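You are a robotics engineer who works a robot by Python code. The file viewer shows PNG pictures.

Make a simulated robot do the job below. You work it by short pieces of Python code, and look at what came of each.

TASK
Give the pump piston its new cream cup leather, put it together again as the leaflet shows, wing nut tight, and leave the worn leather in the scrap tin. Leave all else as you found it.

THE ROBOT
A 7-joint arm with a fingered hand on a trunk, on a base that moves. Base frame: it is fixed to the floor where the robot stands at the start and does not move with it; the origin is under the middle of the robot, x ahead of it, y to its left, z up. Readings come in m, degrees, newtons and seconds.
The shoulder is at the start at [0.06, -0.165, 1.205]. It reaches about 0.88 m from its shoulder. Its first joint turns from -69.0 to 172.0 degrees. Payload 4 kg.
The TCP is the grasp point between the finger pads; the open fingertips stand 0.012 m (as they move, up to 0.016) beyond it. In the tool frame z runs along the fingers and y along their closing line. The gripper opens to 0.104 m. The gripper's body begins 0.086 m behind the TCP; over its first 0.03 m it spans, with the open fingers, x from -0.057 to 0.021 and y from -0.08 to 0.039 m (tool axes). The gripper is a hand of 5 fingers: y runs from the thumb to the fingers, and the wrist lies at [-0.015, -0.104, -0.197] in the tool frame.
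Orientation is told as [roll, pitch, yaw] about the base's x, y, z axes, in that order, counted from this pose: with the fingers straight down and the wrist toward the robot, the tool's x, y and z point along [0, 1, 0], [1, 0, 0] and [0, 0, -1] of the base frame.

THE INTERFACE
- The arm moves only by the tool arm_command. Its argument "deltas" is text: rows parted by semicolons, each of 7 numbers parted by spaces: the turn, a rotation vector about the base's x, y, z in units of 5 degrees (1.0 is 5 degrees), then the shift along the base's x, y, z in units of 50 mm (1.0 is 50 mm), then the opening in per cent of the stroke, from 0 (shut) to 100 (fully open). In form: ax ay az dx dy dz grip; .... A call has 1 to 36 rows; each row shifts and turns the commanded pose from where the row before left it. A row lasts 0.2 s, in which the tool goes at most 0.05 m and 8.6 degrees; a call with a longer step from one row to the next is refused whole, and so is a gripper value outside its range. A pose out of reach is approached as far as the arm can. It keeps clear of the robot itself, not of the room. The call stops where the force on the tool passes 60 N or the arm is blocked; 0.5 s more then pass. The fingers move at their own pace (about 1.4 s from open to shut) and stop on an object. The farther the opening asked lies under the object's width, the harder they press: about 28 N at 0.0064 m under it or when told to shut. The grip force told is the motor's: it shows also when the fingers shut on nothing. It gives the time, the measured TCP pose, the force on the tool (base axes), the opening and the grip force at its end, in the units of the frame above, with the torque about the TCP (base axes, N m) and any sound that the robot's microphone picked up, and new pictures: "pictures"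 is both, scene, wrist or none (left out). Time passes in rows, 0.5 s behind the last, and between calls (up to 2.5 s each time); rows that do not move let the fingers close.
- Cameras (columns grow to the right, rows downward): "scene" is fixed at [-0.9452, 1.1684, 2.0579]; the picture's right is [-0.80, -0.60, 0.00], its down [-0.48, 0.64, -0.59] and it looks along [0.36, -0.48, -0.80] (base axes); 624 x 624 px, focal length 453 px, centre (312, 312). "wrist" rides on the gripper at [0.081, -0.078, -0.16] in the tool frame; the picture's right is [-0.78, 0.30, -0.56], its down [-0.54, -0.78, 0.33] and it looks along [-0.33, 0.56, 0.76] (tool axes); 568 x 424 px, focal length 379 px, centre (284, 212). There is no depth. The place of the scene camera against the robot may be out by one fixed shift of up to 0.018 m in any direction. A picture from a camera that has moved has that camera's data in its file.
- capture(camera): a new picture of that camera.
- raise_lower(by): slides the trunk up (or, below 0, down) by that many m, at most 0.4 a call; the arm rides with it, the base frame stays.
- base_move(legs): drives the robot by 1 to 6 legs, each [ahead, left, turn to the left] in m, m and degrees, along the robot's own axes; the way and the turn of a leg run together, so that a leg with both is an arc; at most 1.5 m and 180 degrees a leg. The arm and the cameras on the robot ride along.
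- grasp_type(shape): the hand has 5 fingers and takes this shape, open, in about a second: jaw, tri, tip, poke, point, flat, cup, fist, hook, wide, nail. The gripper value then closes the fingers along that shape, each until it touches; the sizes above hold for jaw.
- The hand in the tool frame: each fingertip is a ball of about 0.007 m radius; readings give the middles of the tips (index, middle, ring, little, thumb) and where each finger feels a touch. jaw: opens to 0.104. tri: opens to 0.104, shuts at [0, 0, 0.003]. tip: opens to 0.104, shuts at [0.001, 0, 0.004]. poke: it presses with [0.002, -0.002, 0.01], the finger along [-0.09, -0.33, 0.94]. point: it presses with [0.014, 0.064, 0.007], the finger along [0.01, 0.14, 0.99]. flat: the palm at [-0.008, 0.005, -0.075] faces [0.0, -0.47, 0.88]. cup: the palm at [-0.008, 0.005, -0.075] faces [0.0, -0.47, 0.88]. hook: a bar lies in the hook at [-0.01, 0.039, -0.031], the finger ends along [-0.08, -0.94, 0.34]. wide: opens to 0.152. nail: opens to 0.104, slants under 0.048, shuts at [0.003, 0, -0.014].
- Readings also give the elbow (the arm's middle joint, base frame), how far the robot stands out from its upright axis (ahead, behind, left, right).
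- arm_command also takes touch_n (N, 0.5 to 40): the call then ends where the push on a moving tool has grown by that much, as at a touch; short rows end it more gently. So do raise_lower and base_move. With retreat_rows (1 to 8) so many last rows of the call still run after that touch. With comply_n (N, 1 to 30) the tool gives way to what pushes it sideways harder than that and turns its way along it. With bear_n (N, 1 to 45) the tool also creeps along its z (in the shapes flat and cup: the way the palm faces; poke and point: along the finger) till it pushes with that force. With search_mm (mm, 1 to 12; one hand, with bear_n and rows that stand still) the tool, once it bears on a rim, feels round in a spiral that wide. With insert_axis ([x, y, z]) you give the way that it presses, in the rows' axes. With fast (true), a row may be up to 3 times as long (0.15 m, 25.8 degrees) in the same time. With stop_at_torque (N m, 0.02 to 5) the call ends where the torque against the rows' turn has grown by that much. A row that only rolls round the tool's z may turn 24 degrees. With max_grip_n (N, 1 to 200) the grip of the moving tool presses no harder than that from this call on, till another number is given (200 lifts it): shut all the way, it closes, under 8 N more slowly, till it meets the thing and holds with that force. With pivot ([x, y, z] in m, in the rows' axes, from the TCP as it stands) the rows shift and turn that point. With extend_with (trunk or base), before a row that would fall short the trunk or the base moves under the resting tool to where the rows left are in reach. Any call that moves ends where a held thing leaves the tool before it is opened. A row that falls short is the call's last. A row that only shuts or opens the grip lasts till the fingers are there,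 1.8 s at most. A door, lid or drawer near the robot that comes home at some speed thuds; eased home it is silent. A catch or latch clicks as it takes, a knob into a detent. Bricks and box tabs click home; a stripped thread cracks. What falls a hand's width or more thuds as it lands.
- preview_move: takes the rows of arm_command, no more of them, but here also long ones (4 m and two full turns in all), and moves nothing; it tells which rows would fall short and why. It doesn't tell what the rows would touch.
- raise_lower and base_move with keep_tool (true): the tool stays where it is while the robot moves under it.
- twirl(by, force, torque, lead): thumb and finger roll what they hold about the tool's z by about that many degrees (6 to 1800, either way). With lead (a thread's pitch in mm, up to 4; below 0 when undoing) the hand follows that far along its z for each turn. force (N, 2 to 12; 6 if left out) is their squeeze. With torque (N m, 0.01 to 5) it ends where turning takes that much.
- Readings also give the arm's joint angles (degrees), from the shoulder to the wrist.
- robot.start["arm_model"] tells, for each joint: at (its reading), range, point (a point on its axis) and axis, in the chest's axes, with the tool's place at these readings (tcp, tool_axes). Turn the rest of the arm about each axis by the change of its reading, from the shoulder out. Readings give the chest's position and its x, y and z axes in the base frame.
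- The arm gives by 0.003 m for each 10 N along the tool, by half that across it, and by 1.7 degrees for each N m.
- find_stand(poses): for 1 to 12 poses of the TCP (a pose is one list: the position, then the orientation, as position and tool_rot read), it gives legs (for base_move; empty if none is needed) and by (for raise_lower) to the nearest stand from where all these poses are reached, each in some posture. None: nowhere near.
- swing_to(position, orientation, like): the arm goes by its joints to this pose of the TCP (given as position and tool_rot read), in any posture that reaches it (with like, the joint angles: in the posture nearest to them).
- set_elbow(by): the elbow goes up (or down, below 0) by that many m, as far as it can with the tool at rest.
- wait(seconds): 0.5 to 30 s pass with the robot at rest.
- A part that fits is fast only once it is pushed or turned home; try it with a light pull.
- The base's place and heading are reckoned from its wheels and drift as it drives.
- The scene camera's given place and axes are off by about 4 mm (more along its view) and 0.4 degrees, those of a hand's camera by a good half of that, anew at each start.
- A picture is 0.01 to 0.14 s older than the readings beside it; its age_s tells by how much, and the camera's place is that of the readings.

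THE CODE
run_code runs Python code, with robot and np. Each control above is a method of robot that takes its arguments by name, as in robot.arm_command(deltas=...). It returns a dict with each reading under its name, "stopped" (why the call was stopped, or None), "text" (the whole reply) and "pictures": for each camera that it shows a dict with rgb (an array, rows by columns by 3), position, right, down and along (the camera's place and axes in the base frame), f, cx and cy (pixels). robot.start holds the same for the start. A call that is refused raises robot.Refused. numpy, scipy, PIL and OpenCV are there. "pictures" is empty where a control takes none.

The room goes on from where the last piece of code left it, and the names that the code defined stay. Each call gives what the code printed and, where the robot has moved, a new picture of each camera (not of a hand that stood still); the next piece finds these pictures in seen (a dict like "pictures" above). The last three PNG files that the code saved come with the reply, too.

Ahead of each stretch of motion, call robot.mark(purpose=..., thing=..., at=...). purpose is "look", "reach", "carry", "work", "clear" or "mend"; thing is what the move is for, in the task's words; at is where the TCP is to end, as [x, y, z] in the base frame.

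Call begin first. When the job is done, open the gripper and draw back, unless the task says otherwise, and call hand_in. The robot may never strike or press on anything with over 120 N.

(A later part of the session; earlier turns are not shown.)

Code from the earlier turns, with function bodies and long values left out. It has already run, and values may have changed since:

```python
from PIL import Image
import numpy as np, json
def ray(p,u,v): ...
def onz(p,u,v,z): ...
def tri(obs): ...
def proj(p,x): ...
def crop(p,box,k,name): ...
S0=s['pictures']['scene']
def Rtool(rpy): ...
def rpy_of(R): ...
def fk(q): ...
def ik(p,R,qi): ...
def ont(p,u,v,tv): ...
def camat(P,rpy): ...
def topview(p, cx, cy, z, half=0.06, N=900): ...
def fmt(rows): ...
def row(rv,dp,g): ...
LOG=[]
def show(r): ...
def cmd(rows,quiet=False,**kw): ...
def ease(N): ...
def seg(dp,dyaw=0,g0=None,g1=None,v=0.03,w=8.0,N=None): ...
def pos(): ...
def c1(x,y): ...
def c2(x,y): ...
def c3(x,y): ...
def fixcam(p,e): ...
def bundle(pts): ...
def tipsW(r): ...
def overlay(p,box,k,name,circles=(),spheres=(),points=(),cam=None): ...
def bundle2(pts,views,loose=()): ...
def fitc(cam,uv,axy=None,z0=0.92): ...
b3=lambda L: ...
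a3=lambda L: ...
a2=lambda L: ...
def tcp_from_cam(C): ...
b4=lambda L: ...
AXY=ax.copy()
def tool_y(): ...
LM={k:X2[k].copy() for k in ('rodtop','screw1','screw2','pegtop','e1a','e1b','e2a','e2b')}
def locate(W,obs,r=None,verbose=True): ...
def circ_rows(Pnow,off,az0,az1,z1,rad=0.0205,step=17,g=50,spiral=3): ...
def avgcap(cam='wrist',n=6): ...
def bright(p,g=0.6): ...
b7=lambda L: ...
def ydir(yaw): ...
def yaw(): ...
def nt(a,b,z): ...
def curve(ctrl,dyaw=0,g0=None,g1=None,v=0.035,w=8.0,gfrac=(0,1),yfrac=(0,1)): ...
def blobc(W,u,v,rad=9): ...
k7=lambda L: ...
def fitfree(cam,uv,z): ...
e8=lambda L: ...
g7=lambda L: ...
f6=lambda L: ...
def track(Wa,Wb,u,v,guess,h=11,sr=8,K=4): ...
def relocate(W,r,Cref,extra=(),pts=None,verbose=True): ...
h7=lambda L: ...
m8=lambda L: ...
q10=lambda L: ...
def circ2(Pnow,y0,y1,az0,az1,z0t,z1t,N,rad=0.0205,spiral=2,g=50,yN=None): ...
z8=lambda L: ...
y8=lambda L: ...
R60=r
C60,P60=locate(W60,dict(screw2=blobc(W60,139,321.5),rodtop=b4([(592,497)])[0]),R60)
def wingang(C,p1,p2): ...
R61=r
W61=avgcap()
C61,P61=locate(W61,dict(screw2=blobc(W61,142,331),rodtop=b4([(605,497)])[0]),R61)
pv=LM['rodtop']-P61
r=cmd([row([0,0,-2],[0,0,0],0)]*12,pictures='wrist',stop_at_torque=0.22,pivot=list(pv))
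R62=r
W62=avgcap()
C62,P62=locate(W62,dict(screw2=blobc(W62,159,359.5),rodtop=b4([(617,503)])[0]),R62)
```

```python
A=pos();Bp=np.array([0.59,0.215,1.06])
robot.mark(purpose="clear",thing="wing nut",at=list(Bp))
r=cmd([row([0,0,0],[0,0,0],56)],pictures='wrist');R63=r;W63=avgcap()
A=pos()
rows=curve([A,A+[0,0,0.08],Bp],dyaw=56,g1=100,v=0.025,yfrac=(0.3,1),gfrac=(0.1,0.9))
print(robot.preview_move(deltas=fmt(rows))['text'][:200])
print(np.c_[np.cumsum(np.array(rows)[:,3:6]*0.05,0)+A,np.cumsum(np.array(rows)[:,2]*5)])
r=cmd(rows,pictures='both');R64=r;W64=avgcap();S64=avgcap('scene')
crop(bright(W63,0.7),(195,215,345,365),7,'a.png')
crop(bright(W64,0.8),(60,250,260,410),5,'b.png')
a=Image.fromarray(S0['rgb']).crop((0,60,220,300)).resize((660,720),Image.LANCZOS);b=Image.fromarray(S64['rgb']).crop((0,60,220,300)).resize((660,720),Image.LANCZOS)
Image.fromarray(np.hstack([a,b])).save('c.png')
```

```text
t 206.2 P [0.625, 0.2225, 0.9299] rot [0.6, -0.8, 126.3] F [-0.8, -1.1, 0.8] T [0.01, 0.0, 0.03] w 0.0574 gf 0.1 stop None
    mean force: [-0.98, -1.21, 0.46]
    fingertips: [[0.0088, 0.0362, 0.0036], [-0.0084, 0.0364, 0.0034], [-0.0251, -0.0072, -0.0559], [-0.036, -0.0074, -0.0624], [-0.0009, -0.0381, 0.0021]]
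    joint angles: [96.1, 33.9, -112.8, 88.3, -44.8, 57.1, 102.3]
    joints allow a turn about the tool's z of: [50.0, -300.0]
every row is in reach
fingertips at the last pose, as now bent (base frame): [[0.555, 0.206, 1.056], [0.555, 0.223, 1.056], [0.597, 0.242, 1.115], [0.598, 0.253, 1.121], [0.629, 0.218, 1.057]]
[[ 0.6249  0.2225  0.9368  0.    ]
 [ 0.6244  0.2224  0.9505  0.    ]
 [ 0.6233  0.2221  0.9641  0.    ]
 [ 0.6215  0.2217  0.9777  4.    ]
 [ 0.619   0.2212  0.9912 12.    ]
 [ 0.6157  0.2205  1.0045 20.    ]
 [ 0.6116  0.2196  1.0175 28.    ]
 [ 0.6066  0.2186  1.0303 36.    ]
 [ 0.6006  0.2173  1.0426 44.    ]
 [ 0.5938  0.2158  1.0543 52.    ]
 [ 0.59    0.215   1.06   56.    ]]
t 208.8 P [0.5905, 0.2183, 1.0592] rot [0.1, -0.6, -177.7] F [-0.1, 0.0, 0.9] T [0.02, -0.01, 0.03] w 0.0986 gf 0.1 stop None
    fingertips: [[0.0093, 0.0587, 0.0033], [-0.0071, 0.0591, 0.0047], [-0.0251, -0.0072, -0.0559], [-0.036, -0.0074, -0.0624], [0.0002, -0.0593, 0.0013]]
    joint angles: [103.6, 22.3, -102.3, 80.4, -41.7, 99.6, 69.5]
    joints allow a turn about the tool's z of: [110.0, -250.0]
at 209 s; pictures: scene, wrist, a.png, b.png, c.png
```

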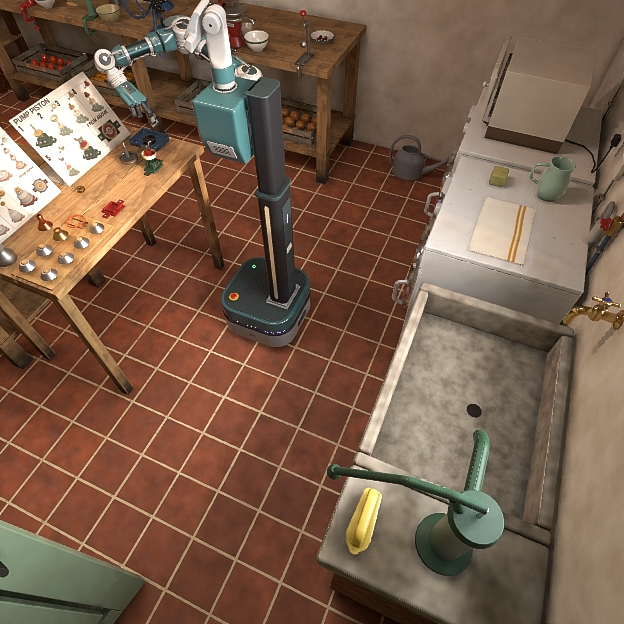

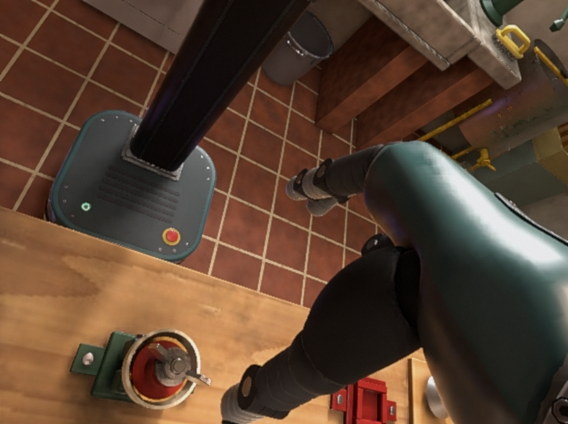

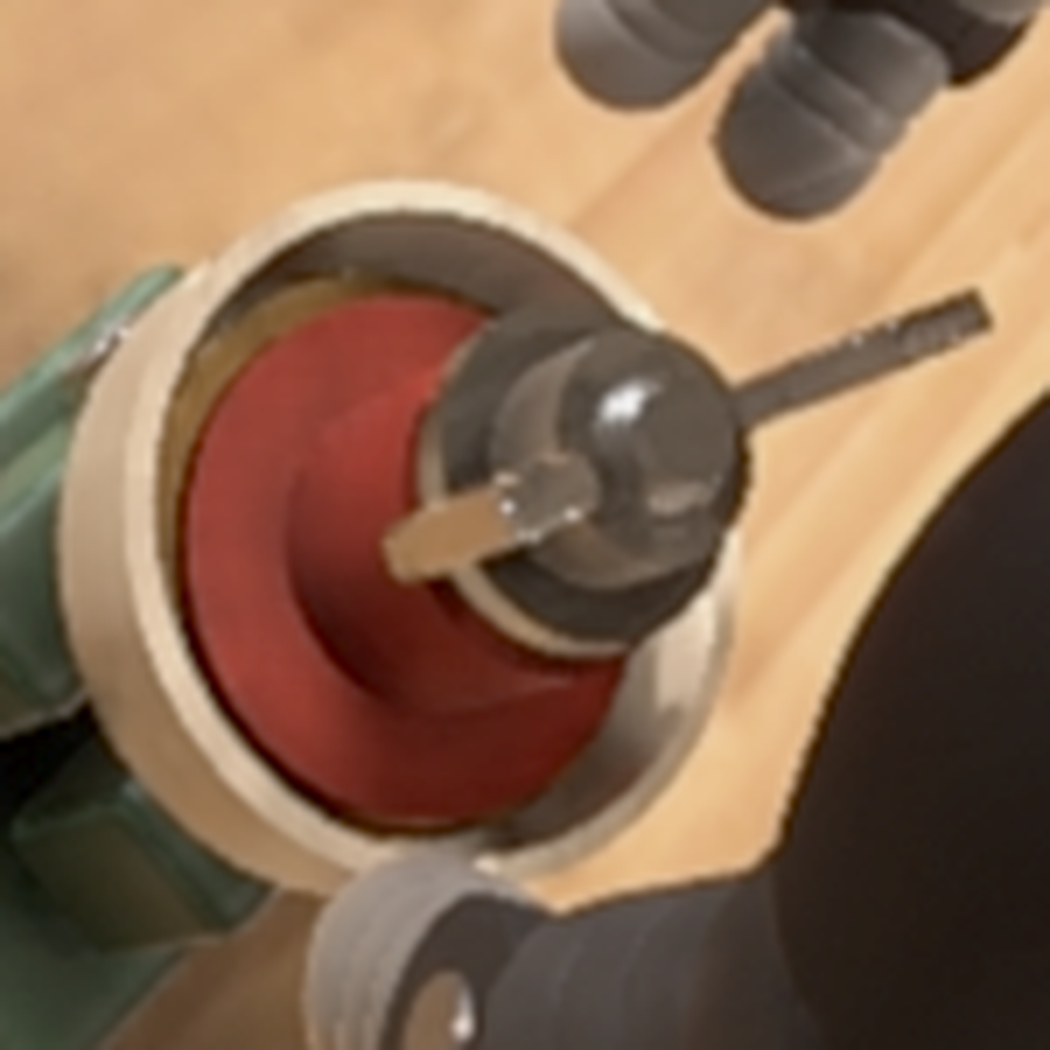

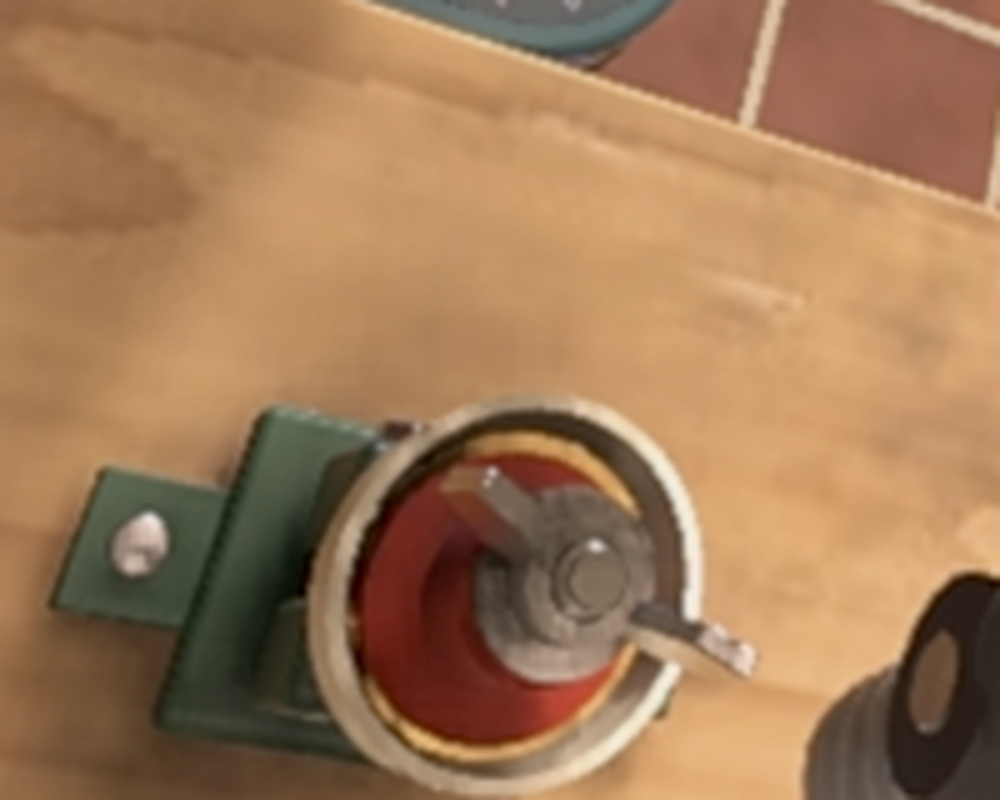

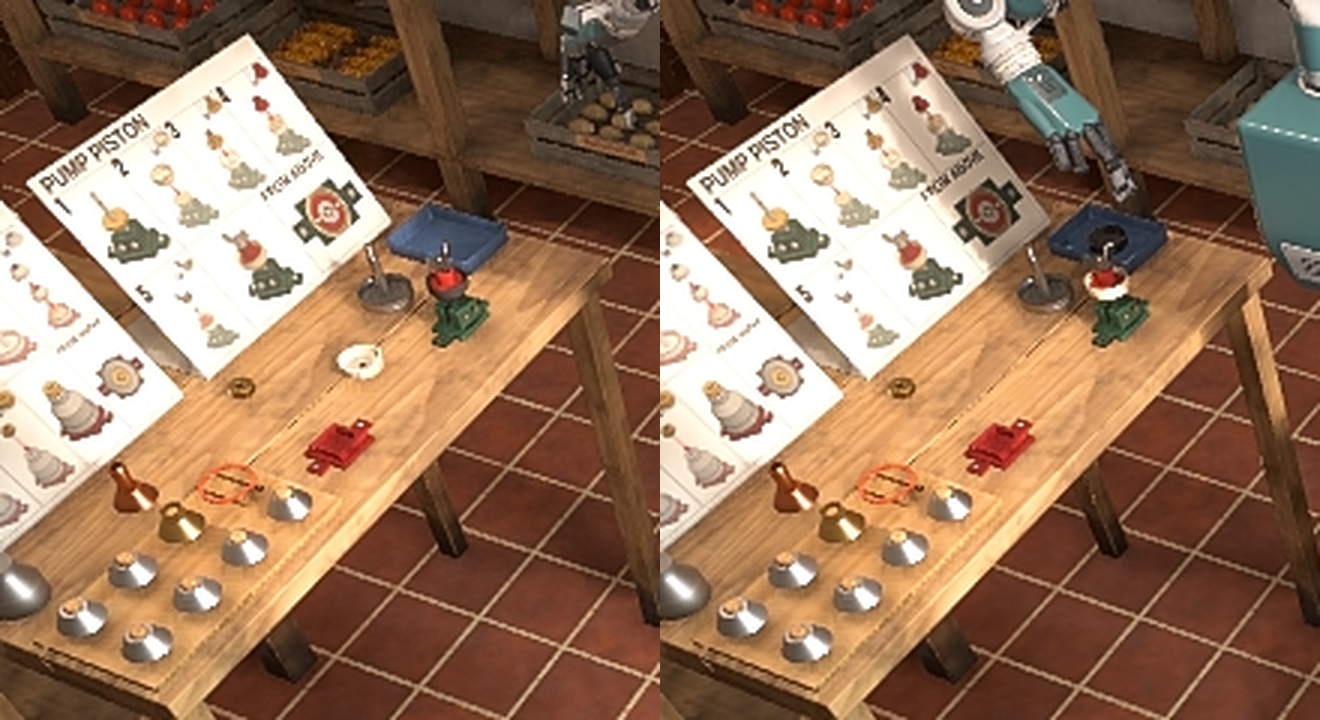

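```python
v5=lambda L:[(60+x/5,250+y/5) for x,y in L]
C64,P64=locate(W64,dict(screw2=v5([(140,545)])[0],rodtop=v5([(598,578)])[0]),R64)
print('wing',wingang(C64,*v5([(488,477),(703,633)])))
print([l for r_ in LOG for l in r_['text'].split('\n') if 'sound' in l.lower() or 'heard' in l.lower()])
```

```text
corr [-0.03 -0.02 -0.01 -0.22  0.2  -0.1 ] res [ 0.   0.2 -0.1 -0.1] TCP [0.5906 0.2184 1.059 ] [   0.2   -0.6 -177.8]
wing 82.39608182236452
[]
at 209 s; pictures: none, as the robot has not moved
```

Request:
hand_in()

```text
Handed in.
```

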